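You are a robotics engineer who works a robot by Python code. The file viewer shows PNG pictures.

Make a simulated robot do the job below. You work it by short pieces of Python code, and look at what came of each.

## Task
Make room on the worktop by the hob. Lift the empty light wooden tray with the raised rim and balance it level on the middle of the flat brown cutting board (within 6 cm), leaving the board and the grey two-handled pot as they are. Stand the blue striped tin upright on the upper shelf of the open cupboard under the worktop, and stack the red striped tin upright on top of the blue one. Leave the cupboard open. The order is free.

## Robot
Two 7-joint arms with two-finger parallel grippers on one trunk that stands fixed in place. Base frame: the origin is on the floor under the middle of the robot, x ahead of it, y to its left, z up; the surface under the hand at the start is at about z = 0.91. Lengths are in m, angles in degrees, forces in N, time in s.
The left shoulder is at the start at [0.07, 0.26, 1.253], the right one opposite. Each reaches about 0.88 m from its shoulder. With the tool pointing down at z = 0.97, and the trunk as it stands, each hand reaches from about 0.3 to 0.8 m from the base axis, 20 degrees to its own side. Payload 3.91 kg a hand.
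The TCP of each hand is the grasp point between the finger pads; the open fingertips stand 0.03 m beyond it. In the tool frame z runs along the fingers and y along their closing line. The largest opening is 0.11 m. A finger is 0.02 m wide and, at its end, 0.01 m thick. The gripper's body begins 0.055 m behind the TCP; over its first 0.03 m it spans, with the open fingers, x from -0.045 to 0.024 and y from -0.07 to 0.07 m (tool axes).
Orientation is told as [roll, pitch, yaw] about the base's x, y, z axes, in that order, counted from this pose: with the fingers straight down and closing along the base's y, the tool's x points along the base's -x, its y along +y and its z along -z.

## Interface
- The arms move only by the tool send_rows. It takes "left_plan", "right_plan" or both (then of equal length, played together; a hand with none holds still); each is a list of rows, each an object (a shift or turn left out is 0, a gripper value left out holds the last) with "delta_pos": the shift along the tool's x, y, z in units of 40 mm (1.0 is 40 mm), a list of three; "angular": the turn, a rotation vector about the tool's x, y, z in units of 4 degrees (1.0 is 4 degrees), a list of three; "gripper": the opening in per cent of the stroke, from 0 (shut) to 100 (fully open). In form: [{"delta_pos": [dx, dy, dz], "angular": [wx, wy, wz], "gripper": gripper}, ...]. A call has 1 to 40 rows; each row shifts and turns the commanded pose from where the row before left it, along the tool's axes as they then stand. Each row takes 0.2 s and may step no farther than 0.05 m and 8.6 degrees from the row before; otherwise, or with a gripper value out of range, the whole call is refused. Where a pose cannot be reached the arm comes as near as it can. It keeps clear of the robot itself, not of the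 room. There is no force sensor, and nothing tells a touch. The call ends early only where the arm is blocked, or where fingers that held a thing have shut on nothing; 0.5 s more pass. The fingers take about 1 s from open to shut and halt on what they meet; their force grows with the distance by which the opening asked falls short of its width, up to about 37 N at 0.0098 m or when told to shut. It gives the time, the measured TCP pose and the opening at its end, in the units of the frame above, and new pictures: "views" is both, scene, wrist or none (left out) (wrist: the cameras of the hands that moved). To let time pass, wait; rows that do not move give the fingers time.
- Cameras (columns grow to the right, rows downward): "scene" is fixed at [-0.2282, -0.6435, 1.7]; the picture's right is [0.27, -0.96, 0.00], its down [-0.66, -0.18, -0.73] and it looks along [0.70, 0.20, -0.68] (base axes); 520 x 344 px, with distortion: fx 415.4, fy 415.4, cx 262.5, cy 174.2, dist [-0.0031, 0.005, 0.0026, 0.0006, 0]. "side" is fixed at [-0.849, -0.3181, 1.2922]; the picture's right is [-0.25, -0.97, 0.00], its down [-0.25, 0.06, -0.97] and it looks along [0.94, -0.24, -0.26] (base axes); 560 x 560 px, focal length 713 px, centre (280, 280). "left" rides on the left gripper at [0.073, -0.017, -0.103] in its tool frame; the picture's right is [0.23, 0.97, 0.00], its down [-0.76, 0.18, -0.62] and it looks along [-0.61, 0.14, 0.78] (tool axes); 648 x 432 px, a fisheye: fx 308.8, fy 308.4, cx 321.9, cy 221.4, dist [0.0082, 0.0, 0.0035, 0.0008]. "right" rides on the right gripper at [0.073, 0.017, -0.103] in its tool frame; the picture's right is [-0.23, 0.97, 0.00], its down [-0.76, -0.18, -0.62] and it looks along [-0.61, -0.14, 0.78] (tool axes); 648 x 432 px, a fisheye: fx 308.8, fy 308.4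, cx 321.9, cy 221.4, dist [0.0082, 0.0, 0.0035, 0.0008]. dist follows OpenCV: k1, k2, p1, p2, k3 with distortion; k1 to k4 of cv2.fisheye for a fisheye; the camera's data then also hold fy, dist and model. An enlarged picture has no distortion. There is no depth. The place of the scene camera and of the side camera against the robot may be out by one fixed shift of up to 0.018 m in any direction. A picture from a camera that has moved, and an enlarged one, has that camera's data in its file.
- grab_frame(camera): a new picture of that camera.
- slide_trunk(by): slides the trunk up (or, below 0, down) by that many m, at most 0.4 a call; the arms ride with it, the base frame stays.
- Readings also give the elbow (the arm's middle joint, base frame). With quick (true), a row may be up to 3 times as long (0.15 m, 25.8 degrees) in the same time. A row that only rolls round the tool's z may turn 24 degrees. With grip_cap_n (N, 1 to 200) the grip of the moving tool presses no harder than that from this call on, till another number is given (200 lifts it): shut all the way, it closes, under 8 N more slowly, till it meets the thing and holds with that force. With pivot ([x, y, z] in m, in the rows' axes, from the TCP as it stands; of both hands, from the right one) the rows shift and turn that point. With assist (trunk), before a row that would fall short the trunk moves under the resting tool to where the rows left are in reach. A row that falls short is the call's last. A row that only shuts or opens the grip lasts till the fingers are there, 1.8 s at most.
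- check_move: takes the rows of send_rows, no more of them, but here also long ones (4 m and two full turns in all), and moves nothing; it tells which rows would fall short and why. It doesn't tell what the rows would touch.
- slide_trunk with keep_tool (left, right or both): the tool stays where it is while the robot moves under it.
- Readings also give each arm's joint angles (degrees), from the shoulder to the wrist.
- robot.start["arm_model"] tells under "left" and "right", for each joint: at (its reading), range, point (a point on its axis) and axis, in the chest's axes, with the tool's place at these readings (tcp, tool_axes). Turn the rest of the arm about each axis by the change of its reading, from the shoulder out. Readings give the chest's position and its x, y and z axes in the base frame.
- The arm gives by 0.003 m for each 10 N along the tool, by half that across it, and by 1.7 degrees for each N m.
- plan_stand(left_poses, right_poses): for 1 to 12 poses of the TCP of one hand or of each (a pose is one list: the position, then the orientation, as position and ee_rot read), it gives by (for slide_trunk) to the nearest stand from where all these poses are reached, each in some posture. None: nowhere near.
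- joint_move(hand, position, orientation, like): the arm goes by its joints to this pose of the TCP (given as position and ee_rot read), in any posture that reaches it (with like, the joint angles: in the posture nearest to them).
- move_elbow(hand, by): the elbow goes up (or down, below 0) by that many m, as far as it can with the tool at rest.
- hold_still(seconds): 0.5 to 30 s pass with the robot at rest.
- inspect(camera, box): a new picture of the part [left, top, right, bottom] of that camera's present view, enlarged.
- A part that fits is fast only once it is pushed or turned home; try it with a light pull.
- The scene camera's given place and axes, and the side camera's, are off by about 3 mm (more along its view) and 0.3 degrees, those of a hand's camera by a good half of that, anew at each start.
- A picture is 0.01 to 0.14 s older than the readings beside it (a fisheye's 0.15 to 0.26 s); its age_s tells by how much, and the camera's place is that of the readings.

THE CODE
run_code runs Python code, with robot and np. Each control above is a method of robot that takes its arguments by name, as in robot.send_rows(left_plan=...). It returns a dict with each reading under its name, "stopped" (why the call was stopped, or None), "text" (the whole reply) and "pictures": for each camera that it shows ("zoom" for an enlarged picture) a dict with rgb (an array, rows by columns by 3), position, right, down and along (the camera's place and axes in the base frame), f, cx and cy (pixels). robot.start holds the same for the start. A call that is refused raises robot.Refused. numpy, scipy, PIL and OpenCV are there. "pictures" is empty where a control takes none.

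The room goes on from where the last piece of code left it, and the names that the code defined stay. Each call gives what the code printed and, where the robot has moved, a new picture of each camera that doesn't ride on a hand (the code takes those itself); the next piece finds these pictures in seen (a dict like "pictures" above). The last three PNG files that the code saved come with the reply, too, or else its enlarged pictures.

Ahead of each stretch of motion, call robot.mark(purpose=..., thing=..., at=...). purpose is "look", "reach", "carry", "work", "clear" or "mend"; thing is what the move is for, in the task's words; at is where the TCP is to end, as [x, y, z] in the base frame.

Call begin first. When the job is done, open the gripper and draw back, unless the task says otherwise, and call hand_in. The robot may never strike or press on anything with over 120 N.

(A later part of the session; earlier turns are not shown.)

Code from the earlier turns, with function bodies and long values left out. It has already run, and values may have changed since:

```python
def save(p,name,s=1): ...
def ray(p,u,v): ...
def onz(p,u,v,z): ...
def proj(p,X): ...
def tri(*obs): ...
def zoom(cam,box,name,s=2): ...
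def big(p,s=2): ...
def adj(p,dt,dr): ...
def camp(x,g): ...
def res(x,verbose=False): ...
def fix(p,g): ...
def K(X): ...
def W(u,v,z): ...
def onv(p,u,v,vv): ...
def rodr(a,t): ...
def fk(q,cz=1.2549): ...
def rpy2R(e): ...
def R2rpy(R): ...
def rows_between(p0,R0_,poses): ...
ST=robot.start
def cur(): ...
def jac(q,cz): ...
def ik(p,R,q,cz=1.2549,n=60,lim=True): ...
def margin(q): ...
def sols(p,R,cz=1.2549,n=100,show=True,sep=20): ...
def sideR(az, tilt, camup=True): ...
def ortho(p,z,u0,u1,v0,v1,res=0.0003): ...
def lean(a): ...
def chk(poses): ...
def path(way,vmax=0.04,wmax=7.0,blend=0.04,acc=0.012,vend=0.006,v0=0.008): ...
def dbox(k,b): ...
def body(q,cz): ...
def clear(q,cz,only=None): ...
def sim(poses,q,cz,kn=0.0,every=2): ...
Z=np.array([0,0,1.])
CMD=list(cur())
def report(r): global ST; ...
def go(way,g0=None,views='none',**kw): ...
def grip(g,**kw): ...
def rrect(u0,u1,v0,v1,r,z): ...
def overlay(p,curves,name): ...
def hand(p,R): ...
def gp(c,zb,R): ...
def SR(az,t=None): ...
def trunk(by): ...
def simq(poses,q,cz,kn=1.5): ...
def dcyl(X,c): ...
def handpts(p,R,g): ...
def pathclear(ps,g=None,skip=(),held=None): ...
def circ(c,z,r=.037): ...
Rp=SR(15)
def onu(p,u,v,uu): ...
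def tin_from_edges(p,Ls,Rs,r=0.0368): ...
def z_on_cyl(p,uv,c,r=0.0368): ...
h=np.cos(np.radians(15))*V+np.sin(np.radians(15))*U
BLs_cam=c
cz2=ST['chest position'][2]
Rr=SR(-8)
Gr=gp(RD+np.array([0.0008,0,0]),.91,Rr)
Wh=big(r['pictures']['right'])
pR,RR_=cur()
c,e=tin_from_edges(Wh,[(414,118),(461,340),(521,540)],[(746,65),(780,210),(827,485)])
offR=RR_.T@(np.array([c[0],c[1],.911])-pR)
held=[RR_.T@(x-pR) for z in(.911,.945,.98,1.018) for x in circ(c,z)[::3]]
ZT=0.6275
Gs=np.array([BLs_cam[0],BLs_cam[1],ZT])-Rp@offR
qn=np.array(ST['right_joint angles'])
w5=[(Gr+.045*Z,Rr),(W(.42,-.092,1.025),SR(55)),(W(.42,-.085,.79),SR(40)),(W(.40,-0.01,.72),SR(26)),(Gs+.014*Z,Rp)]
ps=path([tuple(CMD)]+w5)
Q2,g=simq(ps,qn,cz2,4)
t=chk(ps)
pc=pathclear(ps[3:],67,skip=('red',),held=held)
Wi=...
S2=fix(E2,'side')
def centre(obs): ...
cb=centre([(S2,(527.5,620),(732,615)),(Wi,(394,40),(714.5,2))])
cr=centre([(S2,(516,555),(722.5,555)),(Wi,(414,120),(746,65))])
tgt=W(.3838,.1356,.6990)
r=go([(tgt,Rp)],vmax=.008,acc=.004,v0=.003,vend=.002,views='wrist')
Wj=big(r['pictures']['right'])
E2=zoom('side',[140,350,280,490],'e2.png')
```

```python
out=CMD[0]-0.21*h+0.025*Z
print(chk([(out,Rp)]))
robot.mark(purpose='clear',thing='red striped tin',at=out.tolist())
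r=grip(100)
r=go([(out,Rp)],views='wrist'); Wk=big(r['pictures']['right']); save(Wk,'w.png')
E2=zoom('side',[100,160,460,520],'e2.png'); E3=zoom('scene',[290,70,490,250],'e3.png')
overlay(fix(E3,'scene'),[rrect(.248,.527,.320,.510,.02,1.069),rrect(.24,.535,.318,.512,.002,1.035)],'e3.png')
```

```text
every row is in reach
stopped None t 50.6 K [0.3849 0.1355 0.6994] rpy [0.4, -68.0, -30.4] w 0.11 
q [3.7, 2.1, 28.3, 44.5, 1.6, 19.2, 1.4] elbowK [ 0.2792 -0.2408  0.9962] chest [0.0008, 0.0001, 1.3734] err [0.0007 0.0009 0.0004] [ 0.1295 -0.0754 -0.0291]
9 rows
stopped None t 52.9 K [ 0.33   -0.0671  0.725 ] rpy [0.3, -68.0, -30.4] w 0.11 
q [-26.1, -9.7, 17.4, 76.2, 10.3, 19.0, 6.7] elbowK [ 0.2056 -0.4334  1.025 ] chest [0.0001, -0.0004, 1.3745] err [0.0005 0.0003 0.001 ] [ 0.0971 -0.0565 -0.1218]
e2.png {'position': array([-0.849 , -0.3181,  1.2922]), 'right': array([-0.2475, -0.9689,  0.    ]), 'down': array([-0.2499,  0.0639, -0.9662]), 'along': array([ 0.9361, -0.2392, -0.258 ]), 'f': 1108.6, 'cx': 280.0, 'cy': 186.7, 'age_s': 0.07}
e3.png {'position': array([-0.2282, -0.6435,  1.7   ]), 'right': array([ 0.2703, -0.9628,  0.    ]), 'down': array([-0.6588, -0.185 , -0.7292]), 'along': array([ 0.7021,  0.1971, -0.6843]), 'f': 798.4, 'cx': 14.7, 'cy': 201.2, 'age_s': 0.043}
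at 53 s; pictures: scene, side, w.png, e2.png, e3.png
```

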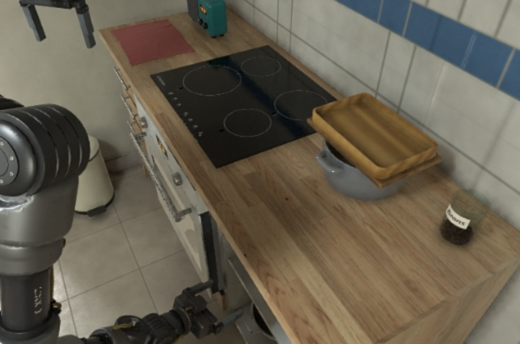

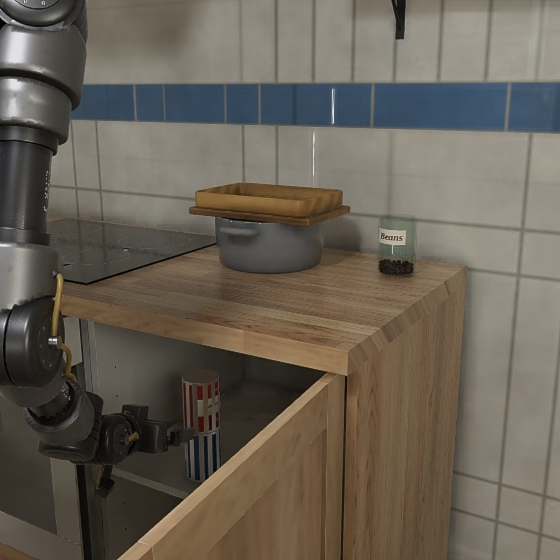

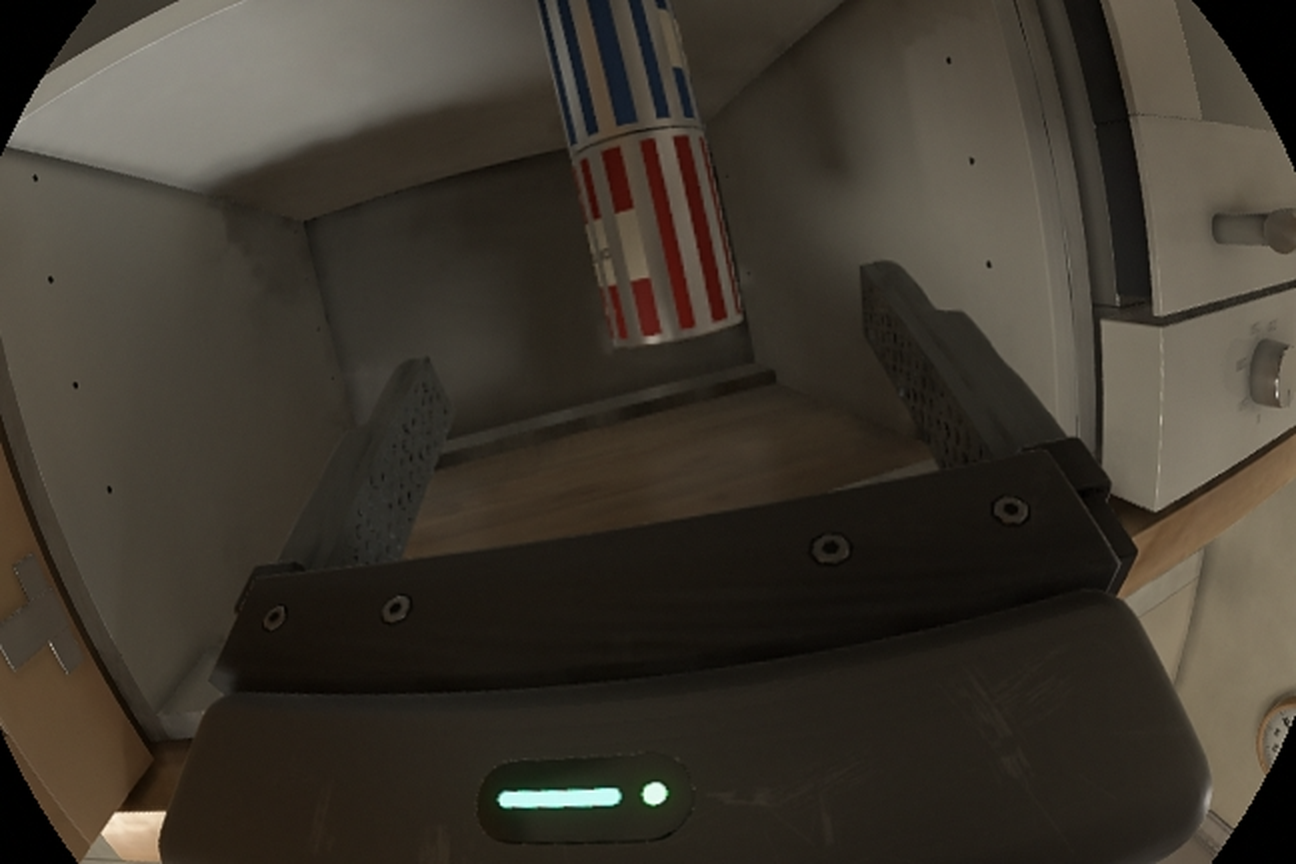

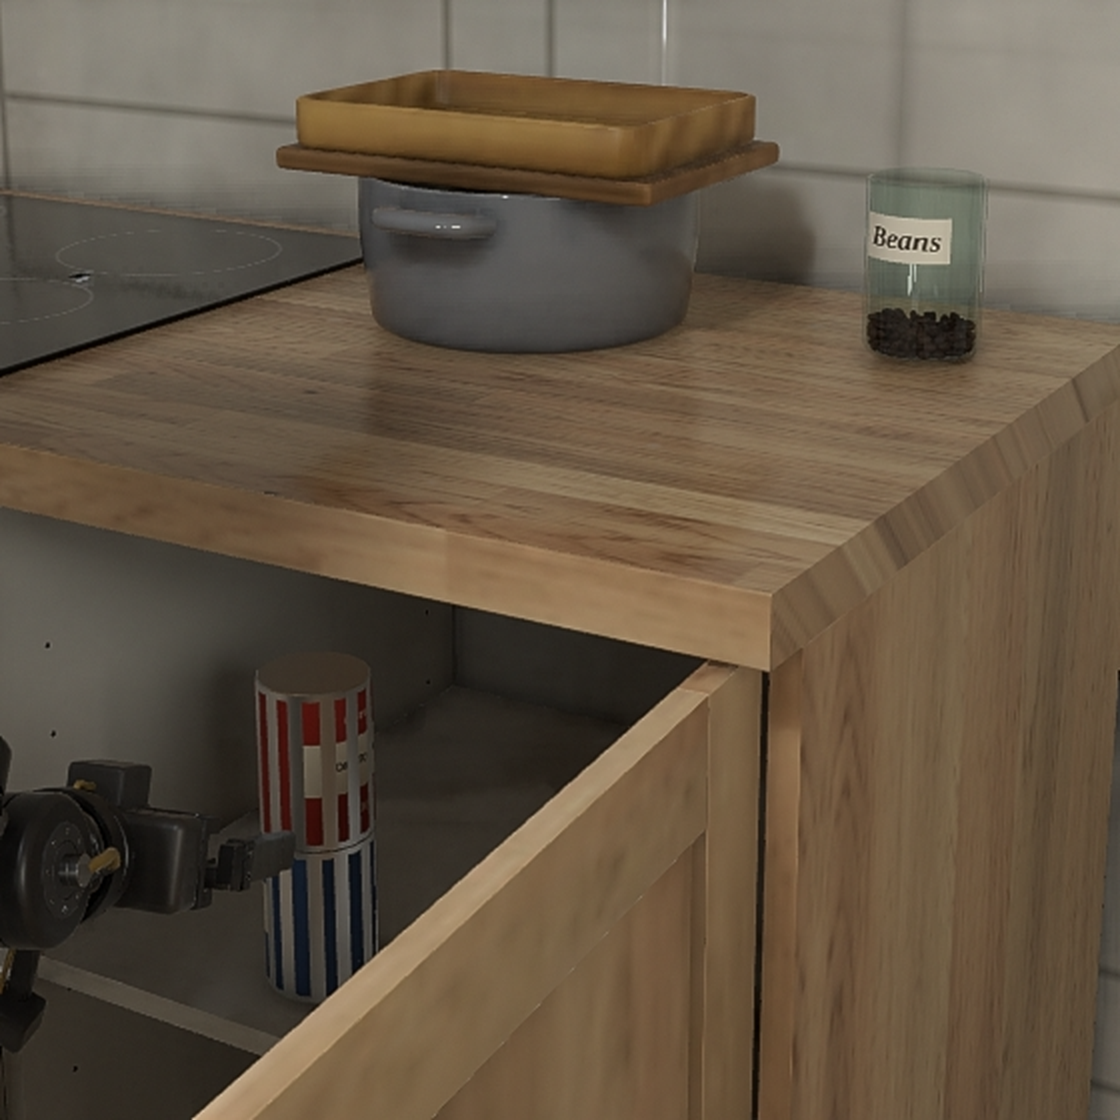

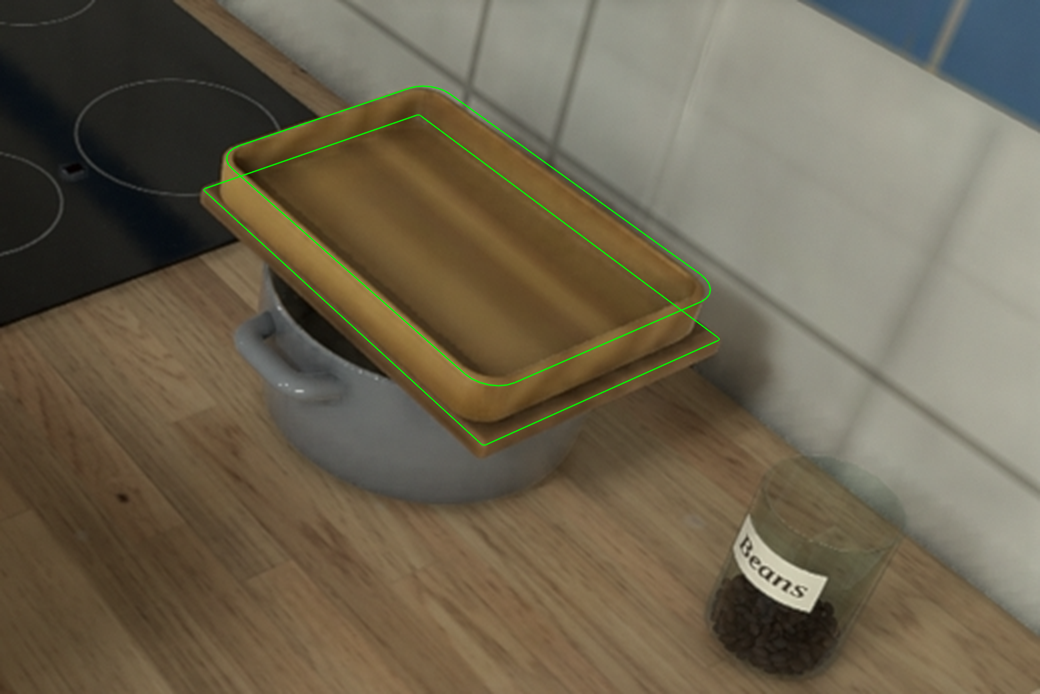

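Request:
hand_in()

```text
Handed in.
```

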